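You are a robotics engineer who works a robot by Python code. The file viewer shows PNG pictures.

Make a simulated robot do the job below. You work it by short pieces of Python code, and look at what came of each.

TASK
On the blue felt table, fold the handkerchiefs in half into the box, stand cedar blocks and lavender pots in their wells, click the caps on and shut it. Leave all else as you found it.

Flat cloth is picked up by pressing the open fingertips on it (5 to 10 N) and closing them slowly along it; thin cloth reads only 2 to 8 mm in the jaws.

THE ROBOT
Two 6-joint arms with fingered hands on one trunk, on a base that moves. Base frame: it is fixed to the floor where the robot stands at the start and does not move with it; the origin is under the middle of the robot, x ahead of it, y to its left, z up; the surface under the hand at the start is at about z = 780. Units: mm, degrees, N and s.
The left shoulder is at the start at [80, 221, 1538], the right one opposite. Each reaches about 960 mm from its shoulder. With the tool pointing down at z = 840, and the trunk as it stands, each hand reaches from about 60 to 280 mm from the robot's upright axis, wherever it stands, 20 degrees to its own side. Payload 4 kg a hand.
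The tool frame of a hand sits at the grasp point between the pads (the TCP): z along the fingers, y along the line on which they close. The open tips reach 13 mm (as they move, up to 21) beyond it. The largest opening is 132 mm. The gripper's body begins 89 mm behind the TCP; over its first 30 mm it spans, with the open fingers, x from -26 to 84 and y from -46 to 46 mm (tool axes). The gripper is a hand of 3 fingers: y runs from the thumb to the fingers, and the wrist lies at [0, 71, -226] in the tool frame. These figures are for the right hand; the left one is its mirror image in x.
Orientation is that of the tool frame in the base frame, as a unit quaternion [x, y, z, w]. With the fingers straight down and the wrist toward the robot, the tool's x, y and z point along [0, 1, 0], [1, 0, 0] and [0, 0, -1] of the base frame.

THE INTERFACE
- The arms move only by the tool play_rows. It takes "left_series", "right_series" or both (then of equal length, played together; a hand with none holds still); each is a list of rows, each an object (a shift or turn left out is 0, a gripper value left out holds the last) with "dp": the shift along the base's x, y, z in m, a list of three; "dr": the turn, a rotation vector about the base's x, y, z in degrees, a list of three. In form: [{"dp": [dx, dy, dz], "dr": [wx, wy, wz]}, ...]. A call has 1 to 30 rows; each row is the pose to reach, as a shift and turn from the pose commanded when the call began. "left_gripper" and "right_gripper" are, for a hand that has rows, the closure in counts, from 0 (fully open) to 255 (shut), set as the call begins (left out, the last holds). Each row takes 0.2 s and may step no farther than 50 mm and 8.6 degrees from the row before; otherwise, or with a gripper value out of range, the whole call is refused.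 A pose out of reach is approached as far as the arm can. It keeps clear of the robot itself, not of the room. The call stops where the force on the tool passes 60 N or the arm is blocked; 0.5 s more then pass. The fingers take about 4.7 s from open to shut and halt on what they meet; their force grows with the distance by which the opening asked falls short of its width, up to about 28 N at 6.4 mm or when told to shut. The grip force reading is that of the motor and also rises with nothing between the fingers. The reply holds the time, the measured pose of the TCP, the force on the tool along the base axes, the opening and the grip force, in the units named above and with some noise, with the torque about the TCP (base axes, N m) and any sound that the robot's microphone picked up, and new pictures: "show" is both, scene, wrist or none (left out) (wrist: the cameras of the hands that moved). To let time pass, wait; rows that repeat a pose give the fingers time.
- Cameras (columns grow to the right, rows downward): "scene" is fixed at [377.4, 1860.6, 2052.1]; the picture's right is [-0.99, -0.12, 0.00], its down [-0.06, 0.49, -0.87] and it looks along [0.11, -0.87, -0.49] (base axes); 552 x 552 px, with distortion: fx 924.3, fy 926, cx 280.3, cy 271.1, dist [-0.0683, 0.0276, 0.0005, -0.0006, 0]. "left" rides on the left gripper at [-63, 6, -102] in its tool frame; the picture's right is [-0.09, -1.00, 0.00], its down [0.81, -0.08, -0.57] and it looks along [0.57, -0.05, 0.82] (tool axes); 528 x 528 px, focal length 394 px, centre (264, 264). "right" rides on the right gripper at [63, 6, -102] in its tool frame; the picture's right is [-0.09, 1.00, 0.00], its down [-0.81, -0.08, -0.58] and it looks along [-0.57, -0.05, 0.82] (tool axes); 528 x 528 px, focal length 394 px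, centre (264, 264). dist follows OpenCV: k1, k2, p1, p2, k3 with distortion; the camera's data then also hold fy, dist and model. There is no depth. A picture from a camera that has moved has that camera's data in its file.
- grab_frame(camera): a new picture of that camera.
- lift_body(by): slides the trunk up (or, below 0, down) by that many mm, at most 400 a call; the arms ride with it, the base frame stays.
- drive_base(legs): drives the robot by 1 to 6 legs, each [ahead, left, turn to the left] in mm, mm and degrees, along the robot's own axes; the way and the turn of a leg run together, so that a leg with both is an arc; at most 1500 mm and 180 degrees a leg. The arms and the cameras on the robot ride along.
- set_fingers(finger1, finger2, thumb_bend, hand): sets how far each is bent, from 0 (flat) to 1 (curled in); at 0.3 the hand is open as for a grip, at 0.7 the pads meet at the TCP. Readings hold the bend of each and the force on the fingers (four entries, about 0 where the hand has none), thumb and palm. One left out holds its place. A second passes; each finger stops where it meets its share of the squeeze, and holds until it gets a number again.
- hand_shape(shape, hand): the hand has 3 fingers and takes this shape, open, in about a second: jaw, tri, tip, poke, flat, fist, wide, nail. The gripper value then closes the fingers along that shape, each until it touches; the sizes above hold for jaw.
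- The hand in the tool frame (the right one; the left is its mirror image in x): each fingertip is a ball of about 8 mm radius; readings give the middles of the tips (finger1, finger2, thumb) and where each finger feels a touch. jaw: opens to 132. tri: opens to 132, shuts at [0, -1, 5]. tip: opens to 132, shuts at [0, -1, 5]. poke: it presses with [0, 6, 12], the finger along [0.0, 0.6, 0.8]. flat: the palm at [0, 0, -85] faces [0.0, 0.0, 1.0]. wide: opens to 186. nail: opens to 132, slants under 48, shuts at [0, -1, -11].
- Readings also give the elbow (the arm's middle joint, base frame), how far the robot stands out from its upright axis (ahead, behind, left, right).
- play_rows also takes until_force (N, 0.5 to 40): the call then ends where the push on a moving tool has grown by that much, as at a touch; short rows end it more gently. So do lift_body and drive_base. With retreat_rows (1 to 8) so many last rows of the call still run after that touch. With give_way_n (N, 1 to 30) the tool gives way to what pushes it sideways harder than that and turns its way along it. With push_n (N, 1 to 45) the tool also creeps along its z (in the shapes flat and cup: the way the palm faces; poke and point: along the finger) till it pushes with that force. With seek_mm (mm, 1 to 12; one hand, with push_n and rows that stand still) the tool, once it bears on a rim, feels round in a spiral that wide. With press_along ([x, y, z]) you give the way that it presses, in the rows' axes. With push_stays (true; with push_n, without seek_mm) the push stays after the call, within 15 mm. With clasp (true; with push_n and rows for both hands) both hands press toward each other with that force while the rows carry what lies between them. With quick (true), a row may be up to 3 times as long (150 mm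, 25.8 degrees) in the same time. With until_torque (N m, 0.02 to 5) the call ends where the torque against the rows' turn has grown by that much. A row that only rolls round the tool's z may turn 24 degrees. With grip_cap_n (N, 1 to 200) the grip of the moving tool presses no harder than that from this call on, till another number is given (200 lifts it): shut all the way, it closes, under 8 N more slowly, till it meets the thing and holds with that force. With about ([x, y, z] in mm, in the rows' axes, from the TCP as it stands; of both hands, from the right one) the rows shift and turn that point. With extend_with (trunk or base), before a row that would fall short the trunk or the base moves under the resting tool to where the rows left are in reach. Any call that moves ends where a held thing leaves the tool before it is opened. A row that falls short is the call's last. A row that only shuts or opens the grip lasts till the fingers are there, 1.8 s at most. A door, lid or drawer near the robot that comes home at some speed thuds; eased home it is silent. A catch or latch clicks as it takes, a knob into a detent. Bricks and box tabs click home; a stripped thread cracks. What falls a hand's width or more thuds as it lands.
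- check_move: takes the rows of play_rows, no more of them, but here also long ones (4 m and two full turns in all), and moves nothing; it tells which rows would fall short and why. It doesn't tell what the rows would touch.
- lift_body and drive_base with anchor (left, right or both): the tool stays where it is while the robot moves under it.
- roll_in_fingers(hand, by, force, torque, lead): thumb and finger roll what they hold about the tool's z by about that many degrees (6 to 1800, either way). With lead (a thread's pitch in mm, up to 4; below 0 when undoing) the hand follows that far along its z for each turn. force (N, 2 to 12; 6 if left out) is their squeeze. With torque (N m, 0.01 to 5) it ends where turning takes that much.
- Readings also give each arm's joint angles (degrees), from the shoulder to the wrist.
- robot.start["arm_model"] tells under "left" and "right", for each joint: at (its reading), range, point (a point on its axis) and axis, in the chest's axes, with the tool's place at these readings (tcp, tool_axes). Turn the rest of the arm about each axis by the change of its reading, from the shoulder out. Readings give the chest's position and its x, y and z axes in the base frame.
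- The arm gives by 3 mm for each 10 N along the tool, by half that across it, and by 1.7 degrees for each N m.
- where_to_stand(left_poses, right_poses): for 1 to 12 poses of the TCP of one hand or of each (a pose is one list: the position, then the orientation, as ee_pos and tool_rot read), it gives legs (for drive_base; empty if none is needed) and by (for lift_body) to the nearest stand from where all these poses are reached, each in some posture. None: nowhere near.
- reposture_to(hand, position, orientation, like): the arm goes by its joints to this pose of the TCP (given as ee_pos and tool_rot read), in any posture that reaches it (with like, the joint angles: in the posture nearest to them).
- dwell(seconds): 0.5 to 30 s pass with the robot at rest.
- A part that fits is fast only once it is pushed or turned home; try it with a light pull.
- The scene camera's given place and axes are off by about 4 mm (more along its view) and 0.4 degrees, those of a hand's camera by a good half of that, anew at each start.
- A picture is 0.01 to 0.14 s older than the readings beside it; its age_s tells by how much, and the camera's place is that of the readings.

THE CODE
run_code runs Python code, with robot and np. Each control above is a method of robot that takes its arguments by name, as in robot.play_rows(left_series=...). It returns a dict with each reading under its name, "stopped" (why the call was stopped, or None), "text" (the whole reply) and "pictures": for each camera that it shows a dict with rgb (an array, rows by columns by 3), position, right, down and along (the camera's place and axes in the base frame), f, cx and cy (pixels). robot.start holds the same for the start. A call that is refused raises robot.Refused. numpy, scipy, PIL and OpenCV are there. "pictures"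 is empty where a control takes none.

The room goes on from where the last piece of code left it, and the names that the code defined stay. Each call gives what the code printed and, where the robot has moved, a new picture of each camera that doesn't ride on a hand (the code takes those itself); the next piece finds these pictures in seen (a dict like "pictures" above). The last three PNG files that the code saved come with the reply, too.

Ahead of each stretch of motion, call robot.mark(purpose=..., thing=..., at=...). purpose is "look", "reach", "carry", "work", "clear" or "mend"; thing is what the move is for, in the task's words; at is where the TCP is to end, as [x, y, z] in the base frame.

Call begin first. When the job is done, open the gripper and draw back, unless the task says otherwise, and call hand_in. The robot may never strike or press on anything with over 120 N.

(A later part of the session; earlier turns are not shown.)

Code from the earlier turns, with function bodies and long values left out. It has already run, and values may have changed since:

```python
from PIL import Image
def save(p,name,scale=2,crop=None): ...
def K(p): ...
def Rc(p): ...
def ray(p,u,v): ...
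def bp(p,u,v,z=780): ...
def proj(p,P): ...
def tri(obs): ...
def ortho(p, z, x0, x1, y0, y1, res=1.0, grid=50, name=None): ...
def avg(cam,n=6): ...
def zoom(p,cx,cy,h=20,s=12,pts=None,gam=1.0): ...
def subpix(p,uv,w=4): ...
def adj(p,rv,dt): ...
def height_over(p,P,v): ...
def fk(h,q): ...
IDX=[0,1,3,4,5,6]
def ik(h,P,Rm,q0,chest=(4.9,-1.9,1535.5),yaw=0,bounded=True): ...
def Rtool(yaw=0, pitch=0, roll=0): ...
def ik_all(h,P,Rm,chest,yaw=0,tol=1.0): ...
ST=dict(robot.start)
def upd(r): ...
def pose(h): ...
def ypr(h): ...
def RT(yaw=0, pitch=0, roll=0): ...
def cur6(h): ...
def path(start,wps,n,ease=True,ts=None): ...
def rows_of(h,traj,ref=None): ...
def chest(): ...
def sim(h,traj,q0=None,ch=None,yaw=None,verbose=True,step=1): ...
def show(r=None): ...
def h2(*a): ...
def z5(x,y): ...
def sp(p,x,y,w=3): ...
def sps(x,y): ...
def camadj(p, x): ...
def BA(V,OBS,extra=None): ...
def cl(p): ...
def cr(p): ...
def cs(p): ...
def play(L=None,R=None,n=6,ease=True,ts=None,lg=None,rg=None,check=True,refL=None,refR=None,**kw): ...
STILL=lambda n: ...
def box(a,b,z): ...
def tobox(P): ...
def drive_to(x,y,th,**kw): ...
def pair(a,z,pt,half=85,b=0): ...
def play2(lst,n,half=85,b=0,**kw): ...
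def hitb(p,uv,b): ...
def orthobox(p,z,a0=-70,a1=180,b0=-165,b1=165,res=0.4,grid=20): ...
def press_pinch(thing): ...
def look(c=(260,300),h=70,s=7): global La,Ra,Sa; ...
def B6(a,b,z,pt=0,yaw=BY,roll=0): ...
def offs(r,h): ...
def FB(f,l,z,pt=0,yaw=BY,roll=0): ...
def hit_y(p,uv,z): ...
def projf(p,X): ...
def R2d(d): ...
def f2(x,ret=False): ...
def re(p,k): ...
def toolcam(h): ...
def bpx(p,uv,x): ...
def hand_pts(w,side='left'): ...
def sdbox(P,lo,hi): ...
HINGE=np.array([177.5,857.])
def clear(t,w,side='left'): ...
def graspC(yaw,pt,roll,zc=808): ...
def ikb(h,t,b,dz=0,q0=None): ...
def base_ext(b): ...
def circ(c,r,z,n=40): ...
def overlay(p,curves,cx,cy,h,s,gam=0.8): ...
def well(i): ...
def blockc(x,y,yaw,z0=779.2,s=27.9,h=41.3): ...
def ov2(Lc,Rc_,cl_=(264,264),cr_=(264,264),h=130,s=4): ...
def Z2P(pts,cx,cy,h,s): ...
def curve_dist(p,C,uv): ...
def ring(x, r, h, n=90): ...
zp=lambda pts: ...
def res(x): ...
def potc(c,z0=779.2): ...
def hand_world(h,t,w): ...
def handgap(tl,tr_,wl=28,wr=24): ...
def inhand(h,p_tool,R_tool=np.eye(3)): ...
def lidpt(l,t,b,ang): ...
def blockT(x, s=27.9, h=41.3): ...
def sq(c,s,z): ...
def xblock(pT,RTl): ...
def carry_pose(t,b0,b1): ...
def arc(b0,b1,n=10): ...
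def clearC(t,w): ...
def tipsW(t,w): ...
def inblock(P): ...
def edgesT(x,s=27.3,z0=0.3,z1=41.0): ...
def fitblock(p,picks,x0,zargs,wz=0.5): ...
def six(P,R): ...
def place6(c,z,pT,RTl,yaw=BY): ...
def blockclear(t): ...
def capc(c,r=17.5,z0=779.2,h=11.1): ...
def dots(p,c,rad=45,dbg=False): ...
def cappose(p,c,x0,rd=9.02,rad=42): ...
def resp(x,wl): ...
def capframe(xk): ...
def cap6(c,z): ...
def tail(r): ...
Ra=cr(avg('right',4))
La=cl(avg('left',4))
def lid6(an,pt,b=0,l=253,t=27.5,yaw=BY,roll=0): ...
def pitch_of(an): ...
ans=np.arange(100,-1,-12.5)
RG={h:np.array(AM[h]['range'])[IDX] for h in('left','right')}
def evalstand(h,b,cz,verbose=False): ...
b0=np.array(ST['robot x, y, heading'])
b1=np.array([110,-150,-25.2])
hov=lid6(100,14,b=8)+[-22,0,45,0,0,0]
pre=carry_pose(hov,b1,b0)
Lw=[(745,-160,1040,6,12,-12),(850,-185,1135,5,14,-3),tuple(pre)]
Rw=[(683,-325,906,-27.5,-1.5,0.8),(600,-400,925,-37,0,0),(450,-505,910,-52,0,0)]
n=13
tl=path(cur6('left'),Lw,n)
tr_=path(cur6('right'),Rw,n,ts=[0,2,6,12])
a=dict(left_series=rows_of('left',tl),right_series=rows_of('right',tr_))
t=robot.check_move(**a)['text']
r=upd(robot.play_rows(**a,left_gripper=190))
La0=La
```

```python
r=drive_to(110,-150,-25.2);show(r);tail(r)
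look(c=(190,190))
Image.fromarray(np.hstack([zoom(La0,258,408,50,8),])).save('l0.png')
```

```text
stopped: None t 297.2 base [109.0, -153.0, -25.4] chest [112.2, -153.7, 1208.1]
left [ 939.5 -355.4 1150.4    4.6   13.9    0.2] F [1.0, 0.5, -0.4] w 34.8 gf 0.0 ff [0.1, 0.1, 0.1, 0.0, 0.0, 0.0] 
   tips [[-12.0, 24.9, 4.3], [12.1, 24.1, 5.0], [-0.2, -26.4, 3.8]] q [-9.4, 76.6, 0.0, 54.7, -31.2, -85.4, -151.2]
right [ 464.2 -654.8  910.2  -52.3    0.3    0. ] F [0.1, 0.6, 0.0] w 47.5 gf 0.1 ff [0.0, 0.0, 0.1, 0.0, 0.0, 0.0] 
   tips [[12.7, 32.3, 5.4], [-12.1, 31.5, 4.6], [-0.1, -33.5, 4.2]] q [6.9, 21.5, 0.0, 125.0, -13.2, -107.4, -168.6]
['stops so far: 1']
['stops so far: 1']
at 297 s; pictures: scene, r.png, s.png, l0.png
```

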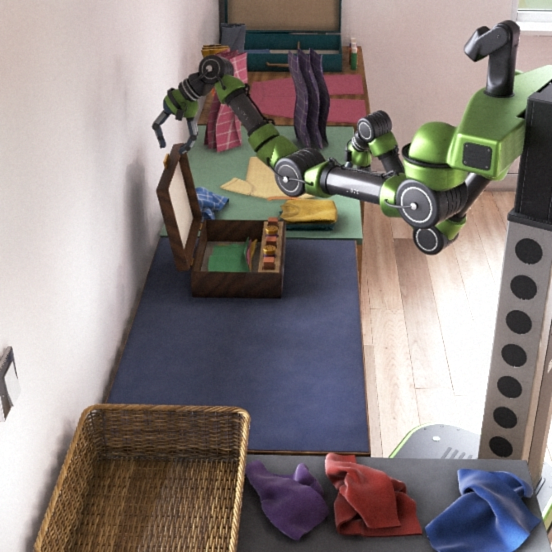

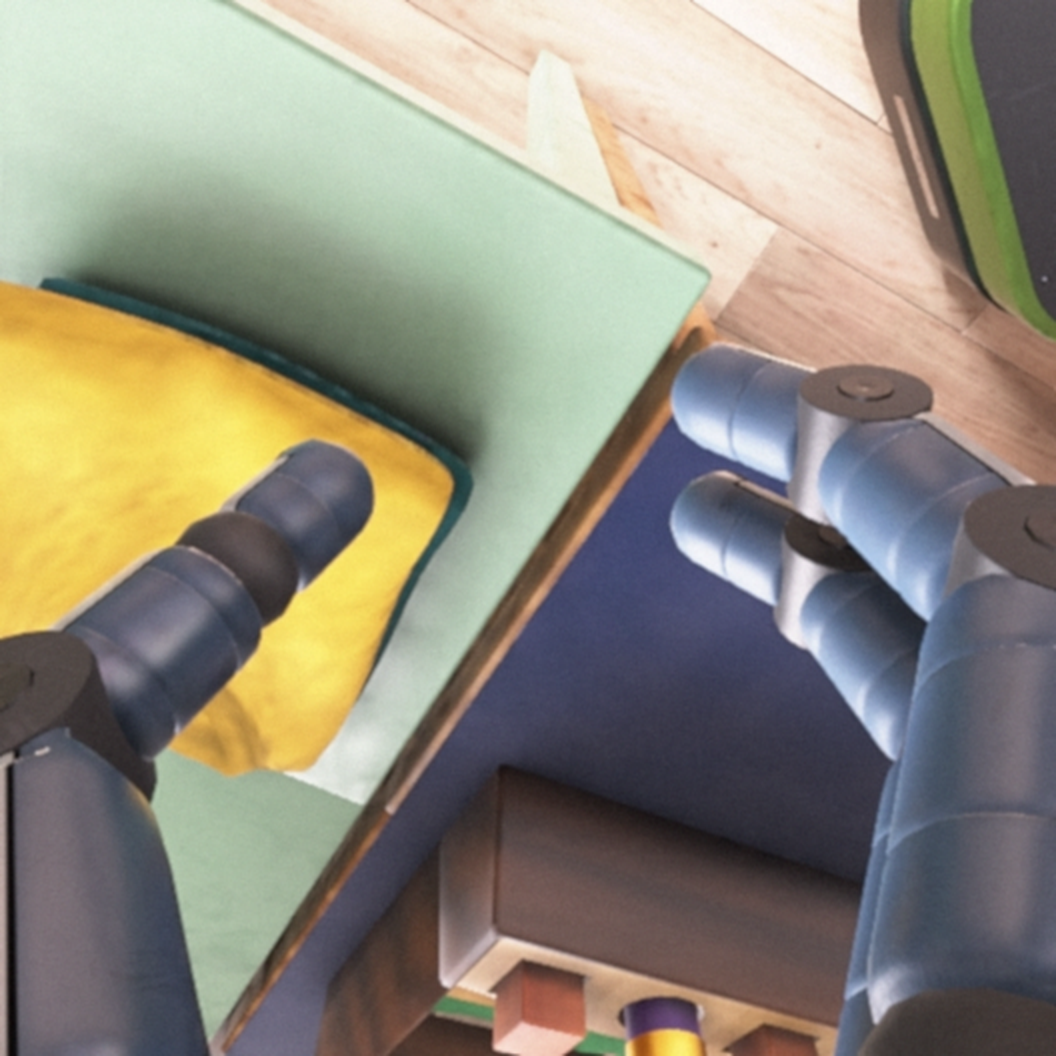

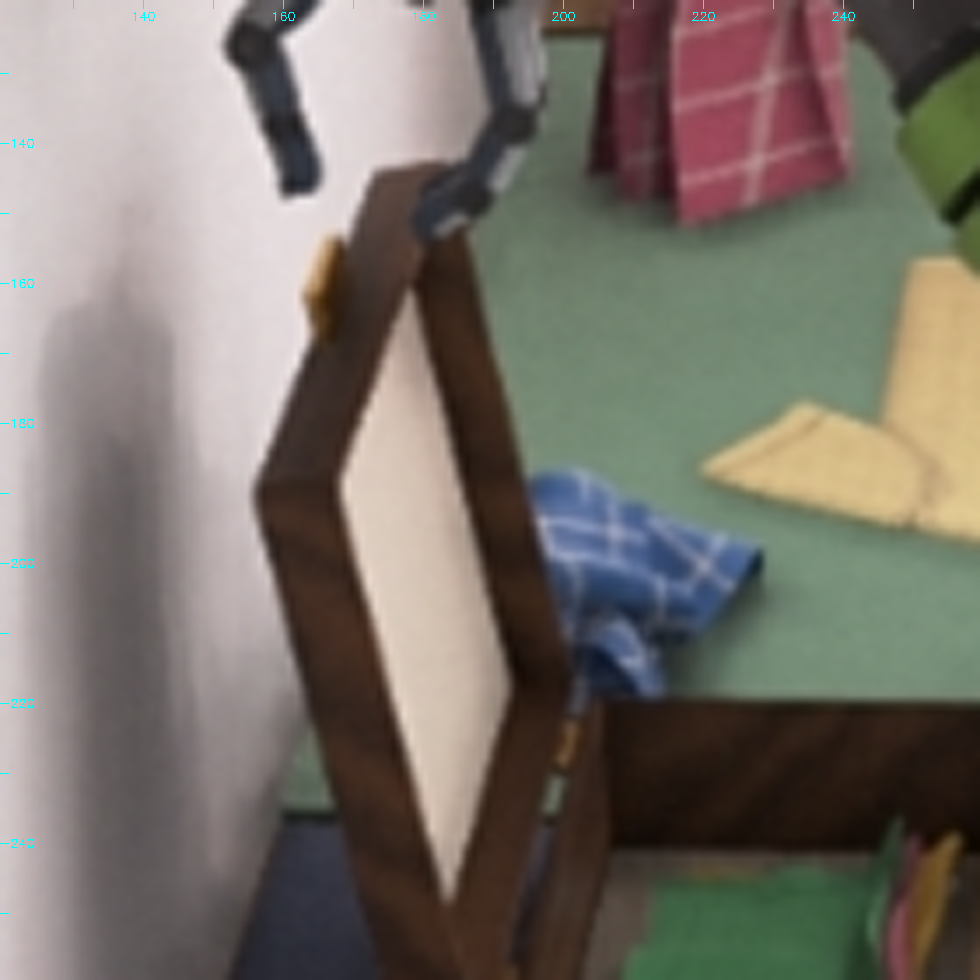

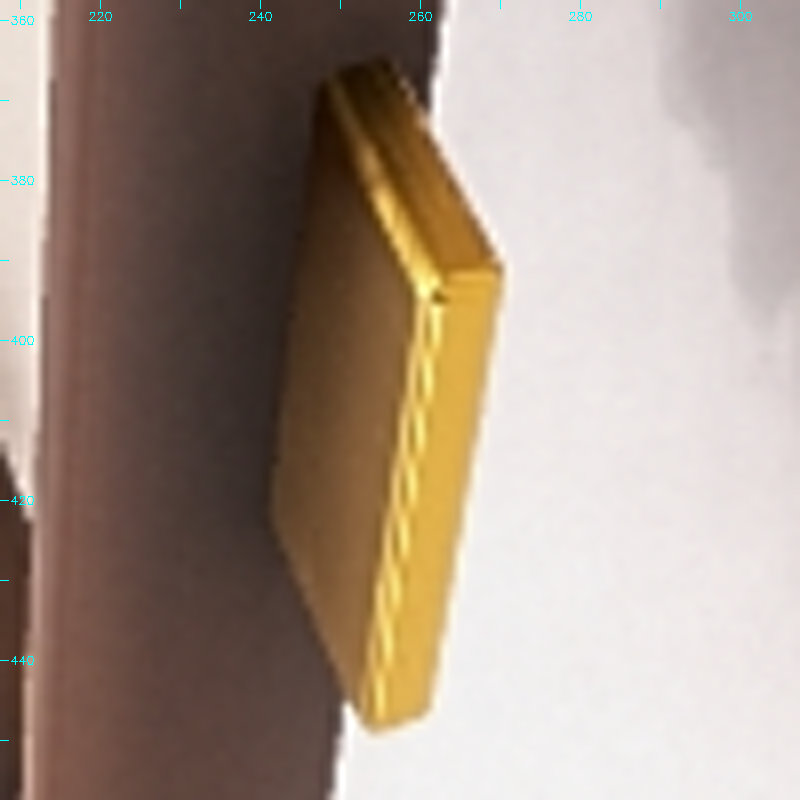

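```python
Image.fromarray(zoom(La,264,264,264,2)).save('l.png')
Image.fromarray(zoom(La,290,210,100,5)).save('l1.png')
Image.fromarray(zoom(La0,140,130,50,8,gam=0.7)).save('l0.png')
```

```text
at 297 s; pictures: l.png, l1.png, l0.png
```

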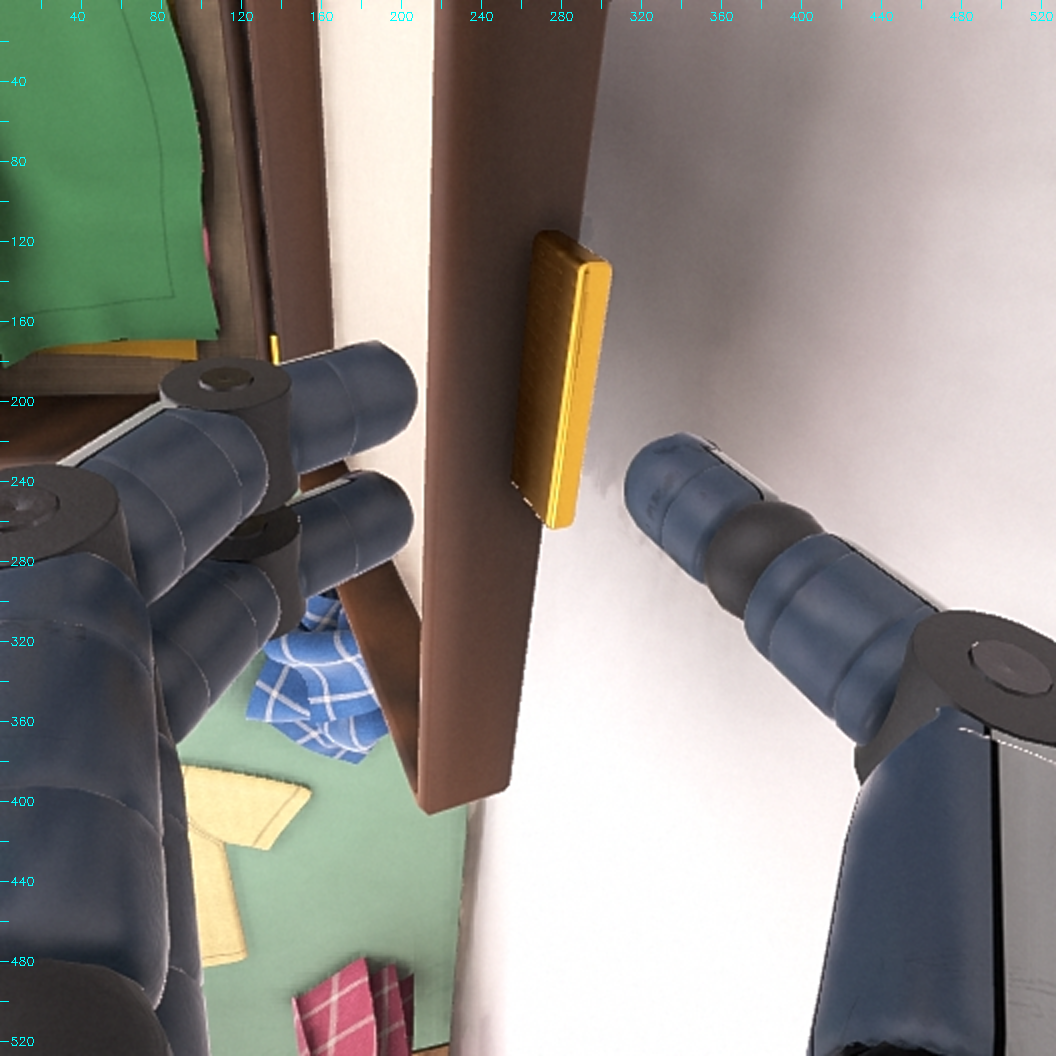

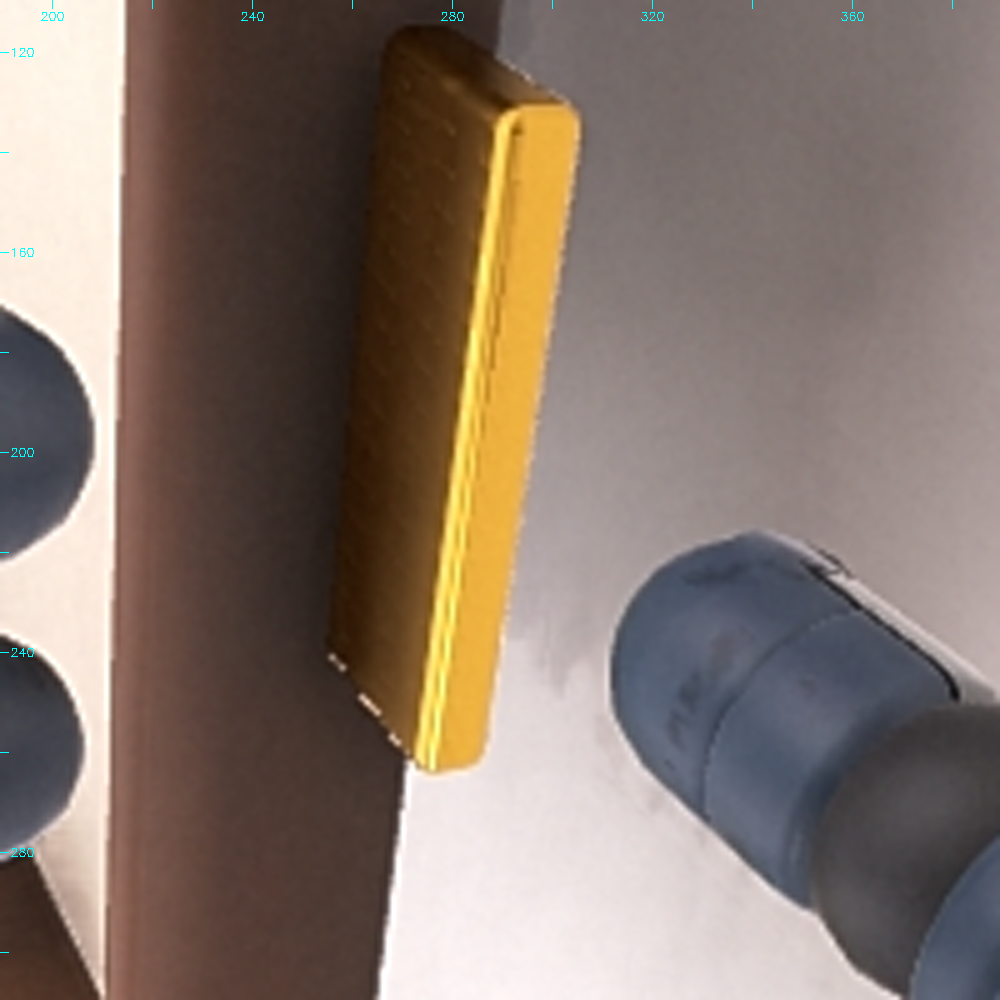

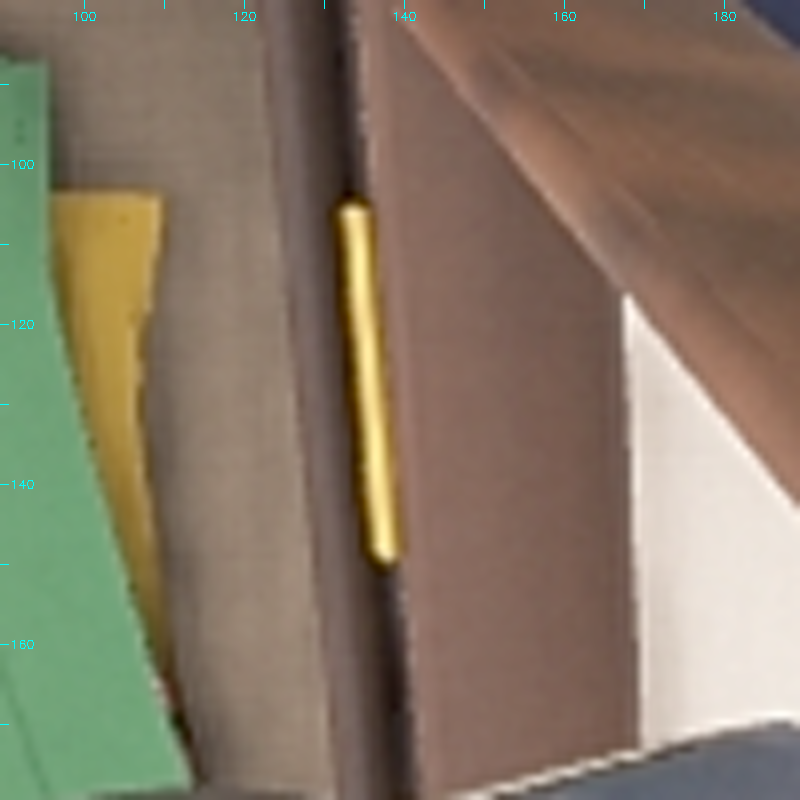

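```python
z0a=(258,408,50,8);z1a=(290,210,100,5)
prs=dict(topLback=((503,265),(582,104)),topLfront=((420,280),(497,106)),topRback=((430,713),(484,768)),topRfront=((362,733),(415,772)),baseLfront=((318,75),(385,28)),baseRfront=((270,525),(328,655)))
def lt(Pb,H=HINGE,an=100):
    c,s=np.cos(np.radians(an)),np.sin(np.radians(an));da=Pb[0]-H[0];dz=Pb[2]-H[1];return np.array([-da*c+dz*s,da*s+dz*c])
for k,(p0,p1) in prs.items():
    X,e=tri([(La0,*Z2P([p0],*z0a)[0]),(La,*Z2P([p1],*z1a)[0])]);Pb=np.array(tobox(X));print(k,Pb.round(1),lt(Pb).round(1),e)
for z in(855,857,859): print(z,np.round(tobox(bp(La0,133.6,104.3,z)),1),np.round(tobox(bp(La0,137.8,150.3,z)),1),np.round(tobox(bp(La,136.3,166.5,z)),1))
Sb=cs(avg('scene',8))
cur=[np.array([box(177.5,b,857) for b in bb]) for bb in((75,115),(-75,-115))]
Image.fromarray(overlay(Sb,cur,195,243,30,16,gam=0.7)).save('s.png')
cur=[np.array([lidpt(l,t,b,100) for l,t in[(2,2),(242,2),(242,31),(2,31),(2,2)]]) for b in(158,-158)]
Image.fromarray(overlay(La0,cur,264,264,264,2)).save('l.png')
```

```text
topLback [ 249.4   30.2 1111.9] [263.5  26.5] [array([0.5, 0.1]), array([-0.8, -0.1])]
topLfront [ 243.    29.9 1111.9] [262.4  20.2] [array([0.3, 0.1]), array([-0.5, -0.1])]
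topRback [ 249.6  -29.5 1111.9] [263.6  26.8] [array([0.5, 0.1]), array([-0.8, -0.1])]
topRfront [ 243.1  -28.9 1112.8] [263.3  20.2] [array([0. , 0.1]), array([-0.1, -0. ])]
baseLfront [ 239.6   30.  1092.1] [242.3  20.3] [array([0.3, 0.1]), array([-0.5, -0. ])]
baseRfront [ 239.5  -28.8 1092.6] [242.8  20.2] [array([0.3, 0.1]), array([-0.6, -0.1])]
855 [176.2 125.9 855. ] [176.4  82.9 855. ] [177.1 -85.3 855. ]
857 [176.3 126.3 857. ] [176.4  83.6 857. ] [177.1 -84.6 857. ]
859 [176.3 126.8 859. ] [176.5  84.4 859. ] [177.2 -83.8 859. ]
at 297 s; pictures: s.png, l.png
```

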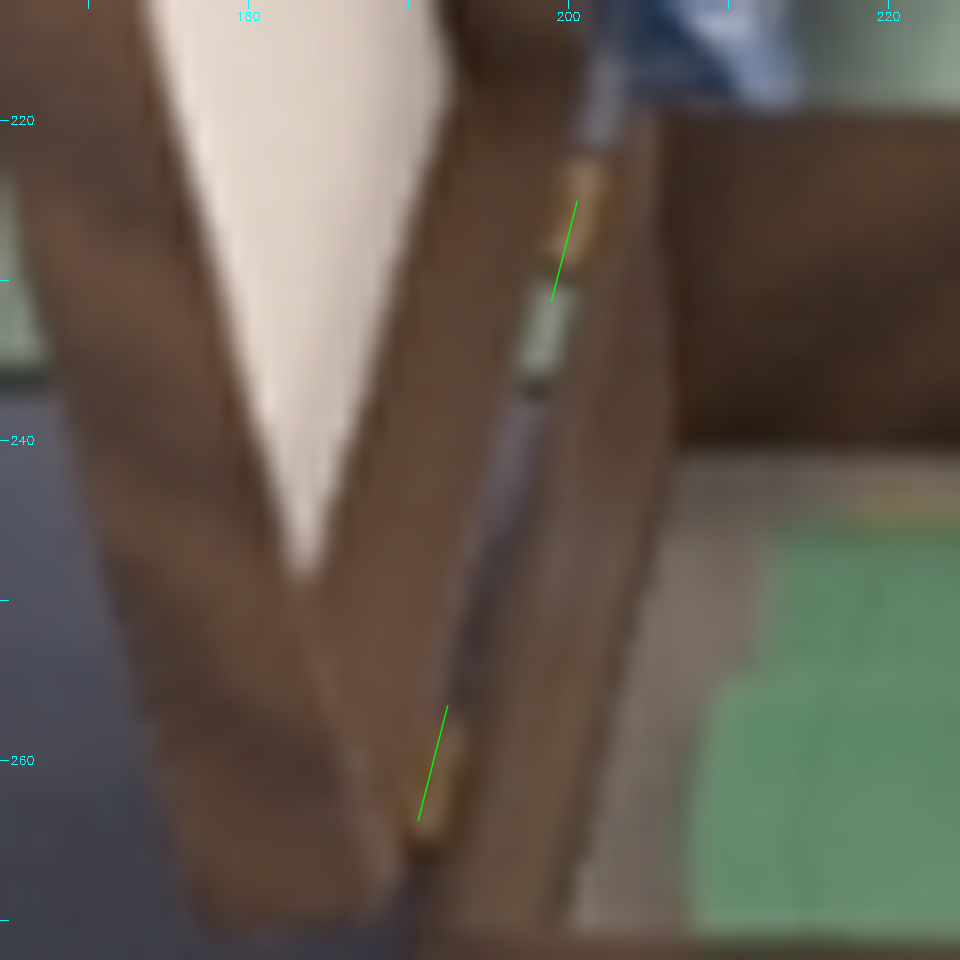

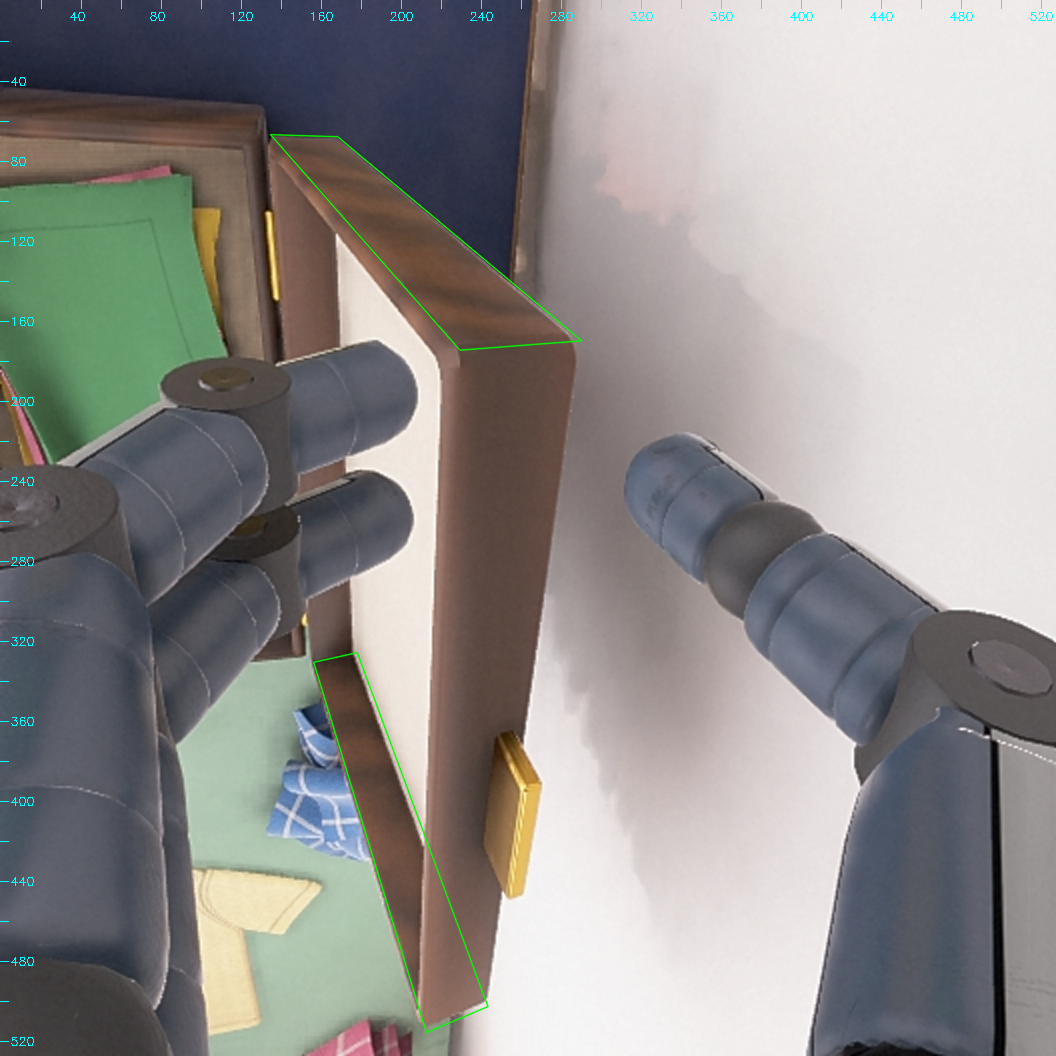

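```python
HINGE=np.array([176.5,857.])
def pitch_of(an): return 3+(100-an)*0.66
def lidP(an,dl=0): return lid6(an,pitch_of(an),b=0.3,l=256.6-(100-an)*0.033+dl,t=24.4)
g0=lidP(100)
Lw=[tuple(lidP(100,27)+[-3,1,0,0,3,0]),tuple(lidP(100,12)),tuple(g0)]
tl=path(cur6('left'),Lw,6);q,o=sim('left',tl);print([clear(t,22)['wall'] for t in tl])
arcL=np.array([lidP(a_) for a_ in np.arange(100,-1,-10)]);q,o=sim('left',arcL,q0=q)
ch,yw=chest()
qq=np.zeros(7);qq[IDX]=o[-1,:6];print([np.round(R2d(yw)@np.array(v)[:2]+ch[:2]).tolist()+[round(v[2]+ch[2])] for v in fk('left',qq)[2]])
print([round(handgap(t,cur6('right'),8,48)) for t in arcL],[clear(t,8)['table'] for t in arcL[-3:]])
print(robot.check_move(left_series=rows_of('left',np.vstack([tl,arcL[1:]])))['text'])
```

```text
left
[[ 947 -356 1150    5   12    0   -9   80   46  -30  -83 -149    0]
 [ 955 -356 1146    5   10    0   -8   84   38  -29  -80 -148    0]
 [ 961 -357 1140    5    7    0   -8   89   27  -27  -77 -146    0]
 [ 962 -358 1130    5    4    0   -7   95   12  -26  -71 -143    2]
 [ 962 -359 1118    5    3    0   -7   95   12  -26  -71 -143    4]
 [ 960 -359 1110    5    3    0   -7   94   12  -26  -71 -142    2]]
[np.float64(32.4), np.float64(22.2), np.float64(14.3), np.float64(10.8), np.float64(9.9), np.float64(11.8)]
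left
[[ 960 -359 1110    5    3    0   -7   94   12  -26  -71 -142    2]
 [ 916 -363 1118    5   10    0  -11  100    2  -33  -71 -137   31]
 [ 870 -366 1118    5   16    0  -15  100    2  -40  -76 -133   65]
 [ 826 -370 1110    5   23    0  -20   98    2  -49  -81 -128   97]
 [ 784 -373 1094    5   29    0  -26   95    2  -59  -87 -121  125]
 [ 745 -377 1072    5   36    0  -31   91    2  -70  -92 -113  146]
 [ 710 -379 1043    5   43    0  -37   84    2  -82  -98 -103  160]
 [ 681 -382 1008    5   49    0  -41   76    2  -93 -104  -92  164]
 [ 659 -384  969    5   56    0  -45   68    2 -102 -109  -82  157]
 [ 643 -385  927    5   62    0  -47   61    2 -109 -113  -72  142]
 [ 635 -386  883    5   69    0  -48   54    2 -115 -115  -63  118]]
[[275.0, 16.0, 1310], [276.0, 15.0, 1206], [302.0, -72.0, 1140], [369.0, -297.0, 1016], [389.0, -363.0, 924], [445.0, -548.0, 793], [497.0, -522.0, 832]]
[422, 361, 299, 236, 175, 121, 81, 68, 88, 126, 133] [np.float64(167.9), np.float64(120.9), np.float64(70.1)]
every row is in reach
left fingertips at the last pose, as now bent (base frame): [[629.0, -373.0, 858.0], [631.0, -397.0, 858.0], [648.0, -384.0, 906.0]]
at 297 s; pictures: scene
```

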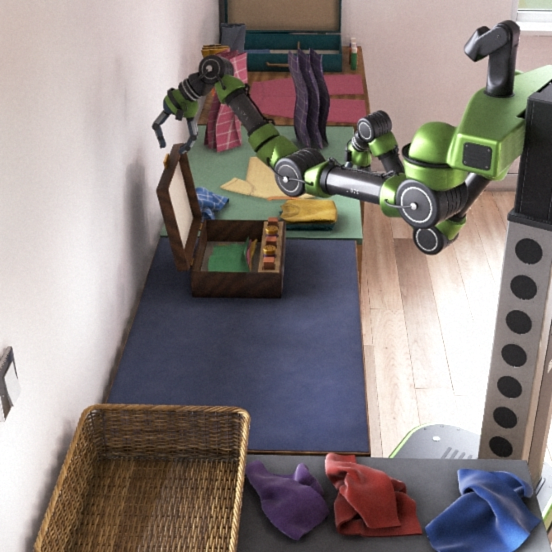

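```python
def pitch_of(an): return 7+(100-an)*0.62
def lidP(an,dl=0): return lid6(an,pitch_of(an),b=8,l=257.0-(100-an)*0.037+dl,t=24.4)
g0=lidP(100)
Lw=[tuple(lidP(100,25)+[-4,0,0,0,3,0]),tuple(lidP(100,12)+[0,0,0,0,1,0]),tuple(g0)]
tl=path(cur6('left'),Lw,6);q,o=sim('left',tl);print([clear(t,22)['wall'] for t in tl])
arcL=np.array([lidP(a_) for a_ in np.arange(100,-1,-5)]);q,o=sim('left',arcL,q0=q,step=2)
qq=np.zeros(7);qq[IDX]=o[-1,:6];print([np.round(R2d(yw)@np.array(v)[:2]+ch[:2]).tolist()+[round(v[2]+ch[2])] for v in fk('left',qq)[2]])
def lid_tips(t,an,w):
    P=tipsW(t,w);return [lt(np.array(tobox(p)),HINGE,an).round(1).tolist() for p in P]
for t in tl: print(lid_tips(t,100,22))
print(lid_tips(g0,100,5),lid_tips(arcL[-1],0,5))
print([round(handgap(t,cur6('right'),8,48)) for t in arcL[::2]])
print(robot.check_move(left_series=rows_of('left',np.vstack([tl,arcL[1:]])))['text'])
```

```text
left
[[ 947 -354 1148    5   13    0   -9   79   48  -31  -83 -150    0]
 [ 954 -352 1143    5   12    0   -8   81   44  -30  -81 -149    0]
 [ 959 -351 1135    5   10    0   -8   82   39  -29  -80 -148    0]
 [ 961 -351 1125    5    8    0   -7   83   36  -28  -79 -147    0]
 [ 961 -351 1117    5    7    0   -7   83   35  -27  -79 -147    0]
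 [ 959 -351 1110    5    7    0   -7   83   36  -27  -79 -147    0]]
[np.float64(33.1), np.float64(24.0), np.float64(17.7), np.float64(14.5), np.float64(14.1), np.float64(15.3)]
left
[[ 959 -351 1110    5    7    0   -7   83   36  -27  -79 -147    0]
 [ 915 -355 1118    5   13    0  -11   70   62  -32  -88 -151    0]
 [ 869 -359 1118    5   19    0  -15   62   79  -38  -91 -154    0]
 [ 825 -362 1110    5   26    0  -20   55   91  -44  -91 -155    0]
 [ 783 -366 1094    5   32    0  -25   47  101  -51  -89 -154    0]
 [ 744 -369 1072    5   38    0  -30   39  108  -58  -85 -152    0]
 [ 709 -372 1043    5   44    0  -35   31  112  -67  -80 -146    0]
 [ 680 -374 1008    5   50    0  -40   23  113  -76  -76 -138    0]
 [ 658 -376  969    5   57    0  -44   16  111  -85  -73 -127    0]
 [ 643 -377  927    5   63    0  -47   11  106  -96  -72 -115    0]
 [ 635 -378  883    5   69    0  -48    8   98 -106  -74 -102    0]]
[[275.0, 16.0, 1310], [276.0, 15.0, 1206], [280.0, -0.0, 1095], [302.0, -72.0, 841], [335.0, -183.0, 834], [399.0, -397.0, 898], [465.0, -392.0, 921]]
[[283.9, -11.4], [283.9, -11.4], [299.9, 23.1]]
[[280.6, -3.0], [280.6, -3.0], [295.8, 31.9]]
[[274.7, 2.9], [274.7, 2.9], [288.9, 38.1]]
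[[265.8, 5.9], [265.8, 5.9], [279.0, 41.6]]
[[257.3, 6.9], [257.3, 6.9], [270.0, 42.8]]
[[251.0, 6.4], [251.0, 6.4], [263.3, 42.3]]
[[253.5, 14.5], [253.5, 14.5], [260.8, 34.2]] [[256.6, 14.4], [256.6, 14.4], [250.3, 34.5]]
[409, 350, 290, 230, 172, 121, 86, 76, 96, 133, 140]
every row is in reach
left fingertips at the last pose, as now bent (base frame): [[629.0, -366.0, 858.0], [631.0, -389.0, 858.0], [647.0, -376.0, 906.0]]
at 297 s; pictures: scene
```

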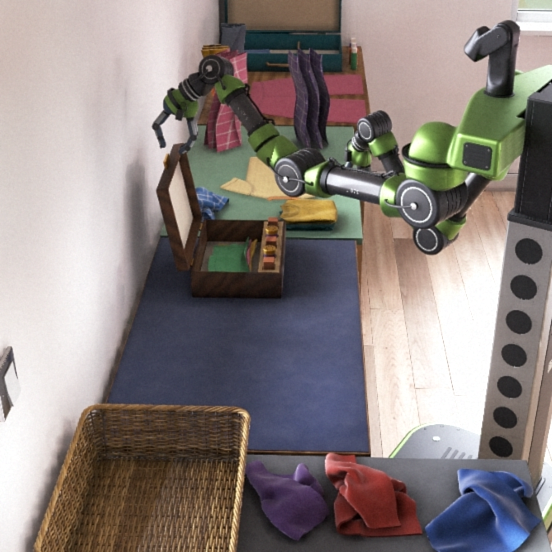

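```python
Lw=[tuple(lidP(100,25)+[-4,0,0,0,3,0]),tuple(lidP(100,13)+[0,0,0,0,1,0]),tuple(lidP(100,4))]
robot.mark(purpose='reach',thing="the box's lid",at=[float(x) for x in lidP(100,0.7)[:3]])
r=play(Lw,None,6,lg=218);show(r)
look(c=(190,190))
tab=[np.array([lidpt(l,t,b,100) for l,t in[(242.7,21.2),(263.5,21.2),(263.5,27.5),(242.7,27.5)]]) for b in(30.3,-29.5)]
Image.fromarray(overlay(La,tab,264,230,125,4)).save('l.png')
print([lt(np.array(tobox(pose('left')[0]+pose('left')[1]@np.array(p))),HINGE).round(1) for p in ST['left_fingertips']])
```

```text
stopped: None t 299.9 base [109.0, -152.9, -25.4] chest [112.3, -153.4, 1208.1]
left [ 959.3 -351.  1114.8    4.8    6.9   -0. ] F [1.2, 0.8, 0.7] w 18.9 gf 0.0 ff [0.0, 0.0, 0.0, 0.1, 0.0, 0.0] 
   tips [[-12.0, 18.8, 5.3], [12.2, 16.5, 4.4], [0.1, -17.9, 4.4]] q [-6.8, 81.5, 0.0, 39.4, -26.4, -81.2, -148.2]
right [ 464.2 -654.5  910.4  -52.3    0.3    0. ] F [0.1, 0.4, 0.1] w 47.5 gf 0.0 ff [0.0, 0.0, 0.0, 0.0, 0.0, 0.1] 
   tips [[12.7, 32.3, 5.4], [-12.1, 31.5, 4.6], [-0.1, -33.5, 4.2]] q [6.9, 21.5, 0.0, 125.0, -13.2, -107.4, -168.6]
["left joints allow a turn about the tool's z of: [20.0, -20.0]", 'stops so far: 1']
[array([255.2,   6. ]), array([256.7,   8. ]), array([266.7,  40.8])]
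at 300 s; pictures: scene, r.png, s.png, l.png
```

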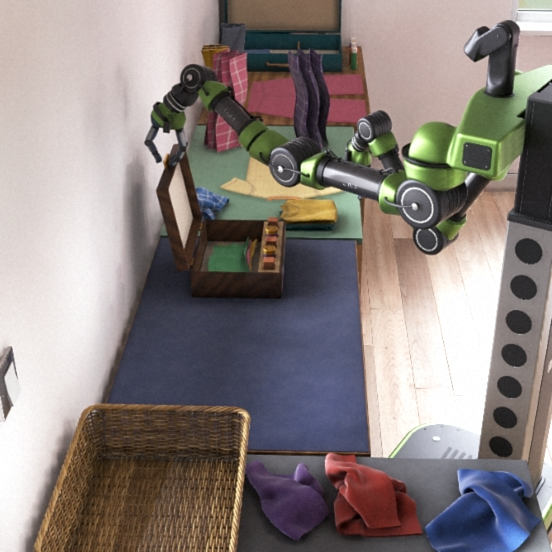

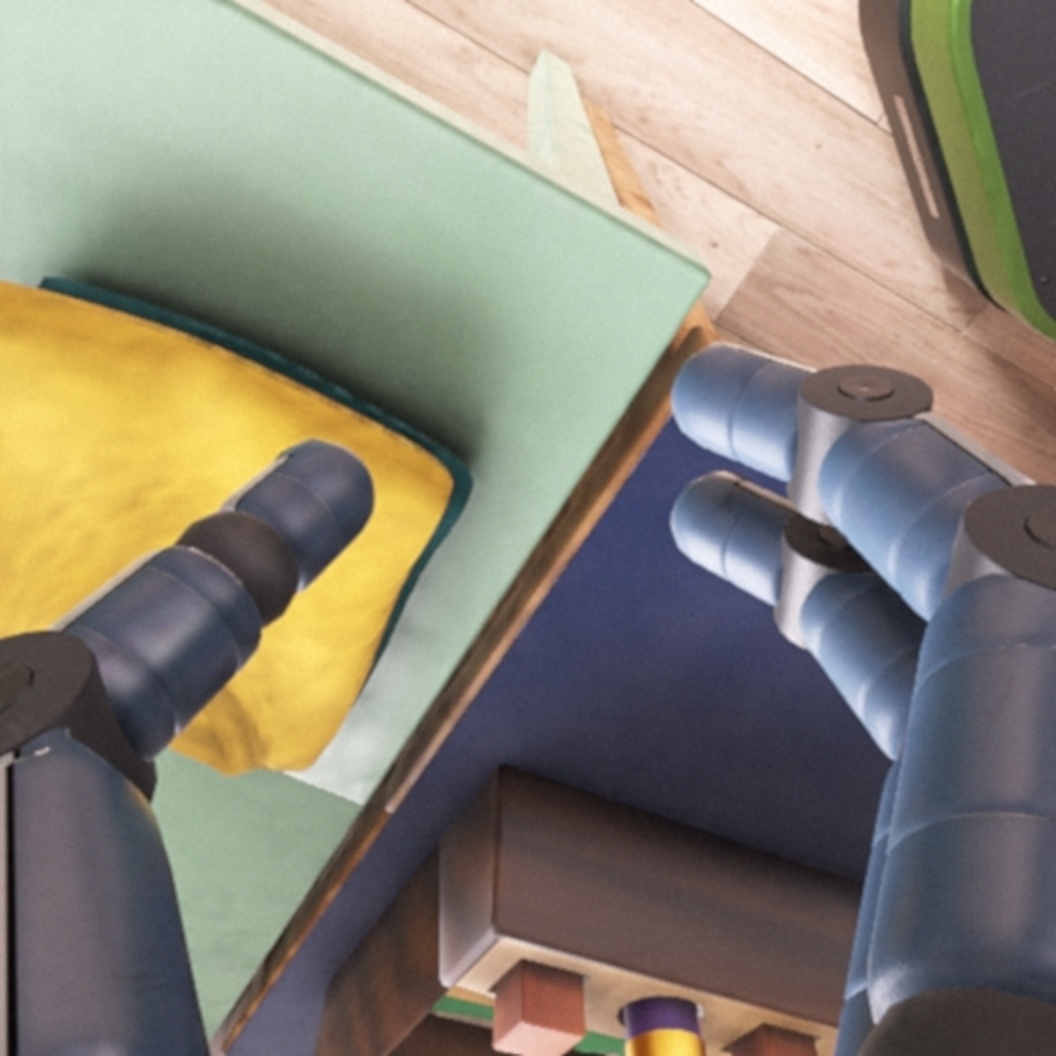

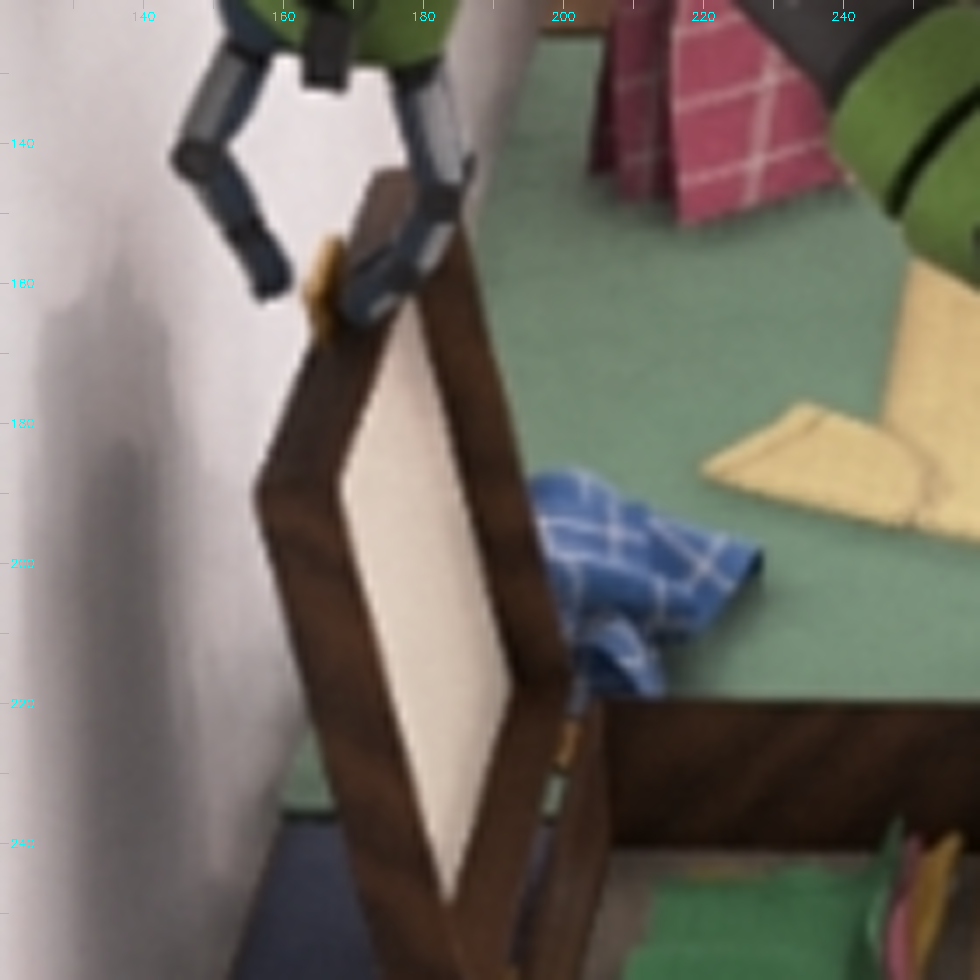

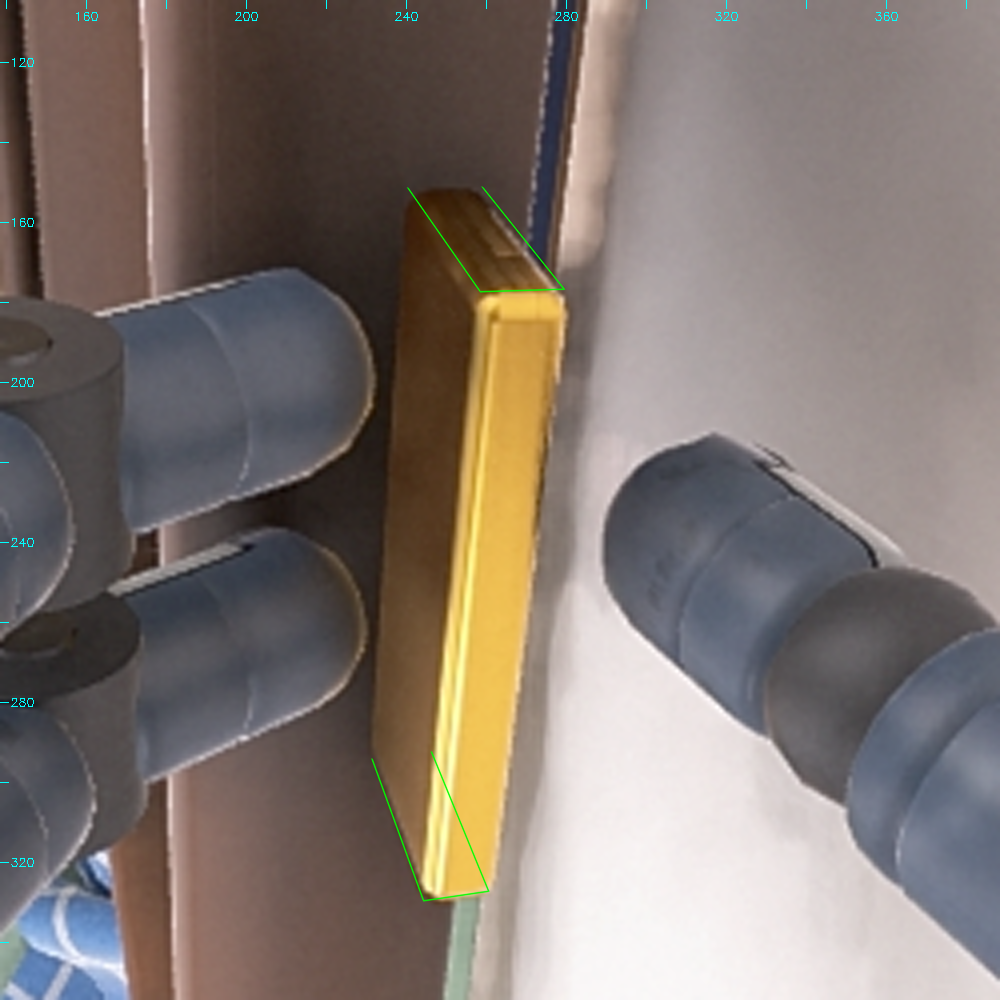

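```python
r=play([tuple(lidP(100,0))],None,4,ease=False,lg=255,grip_cap_n=6);show(r);tail(r)
look(c=(190,190))
Image.fromarray(overlay(La,tab,264,230,125,4)).save('l.png')
print([lt(np.array(tobox(pose('left')[0]+pose('left')[1]@np.array(p))),HINGE).round(1) for p in ST['left_fingertips']])
```

```text
stopped: None t 301.3 base [109.0, -152.9, -25.4] chest [111.8, -153.2, 1208.2]
left [ 958.7 -350.6 1111.4    4.8    6.9   -0. ] F [2.0, 1.1, 2.8] w 6.2 gf 6.0 ff [3.2, 3.3, 0.1, 0.1, 6.1, 0.0] 
   tips [[-11.5, 9.6, 4.9], [12.5, 9.6, 5.6], [-0.8, -10.5, 3.3]] q [-6.8, 81.0, 0.0, 39.8, -26.4, -81.2, -148.2]
right [ 464.  -654.4  910.4  -52.3    0.3    0. ] F [0.4, 0.7, -0.1] w 47.5 gf 0.0 ff [0.1, 0.1, 0.0, 0.1, 0.0, 0.0] 
   tips [[12.7, 32.3, 5.4], [-12.1, 31.5, 4.6], [-0.1, -33.5, 4.2]] q [6.9, 21.5, 0.0, 125.0, -13.2, -107.4, -168.6]
['left_touch: [[-12.1, 4.0, 7.4], [12.2, 3.3, 5.6], [-0.1, -3.6, 2.4]]', "left joints allow a turn about the tool's z of: [20.0, -20.0]", 'stops so far: 1']
['stops so far: 1']
[array([254.8,  14.7]), array([254.2,  14.9]), array([262.2,  33.5])]
at 301 s; pictures: scene, r.png, s.png, l.png
```

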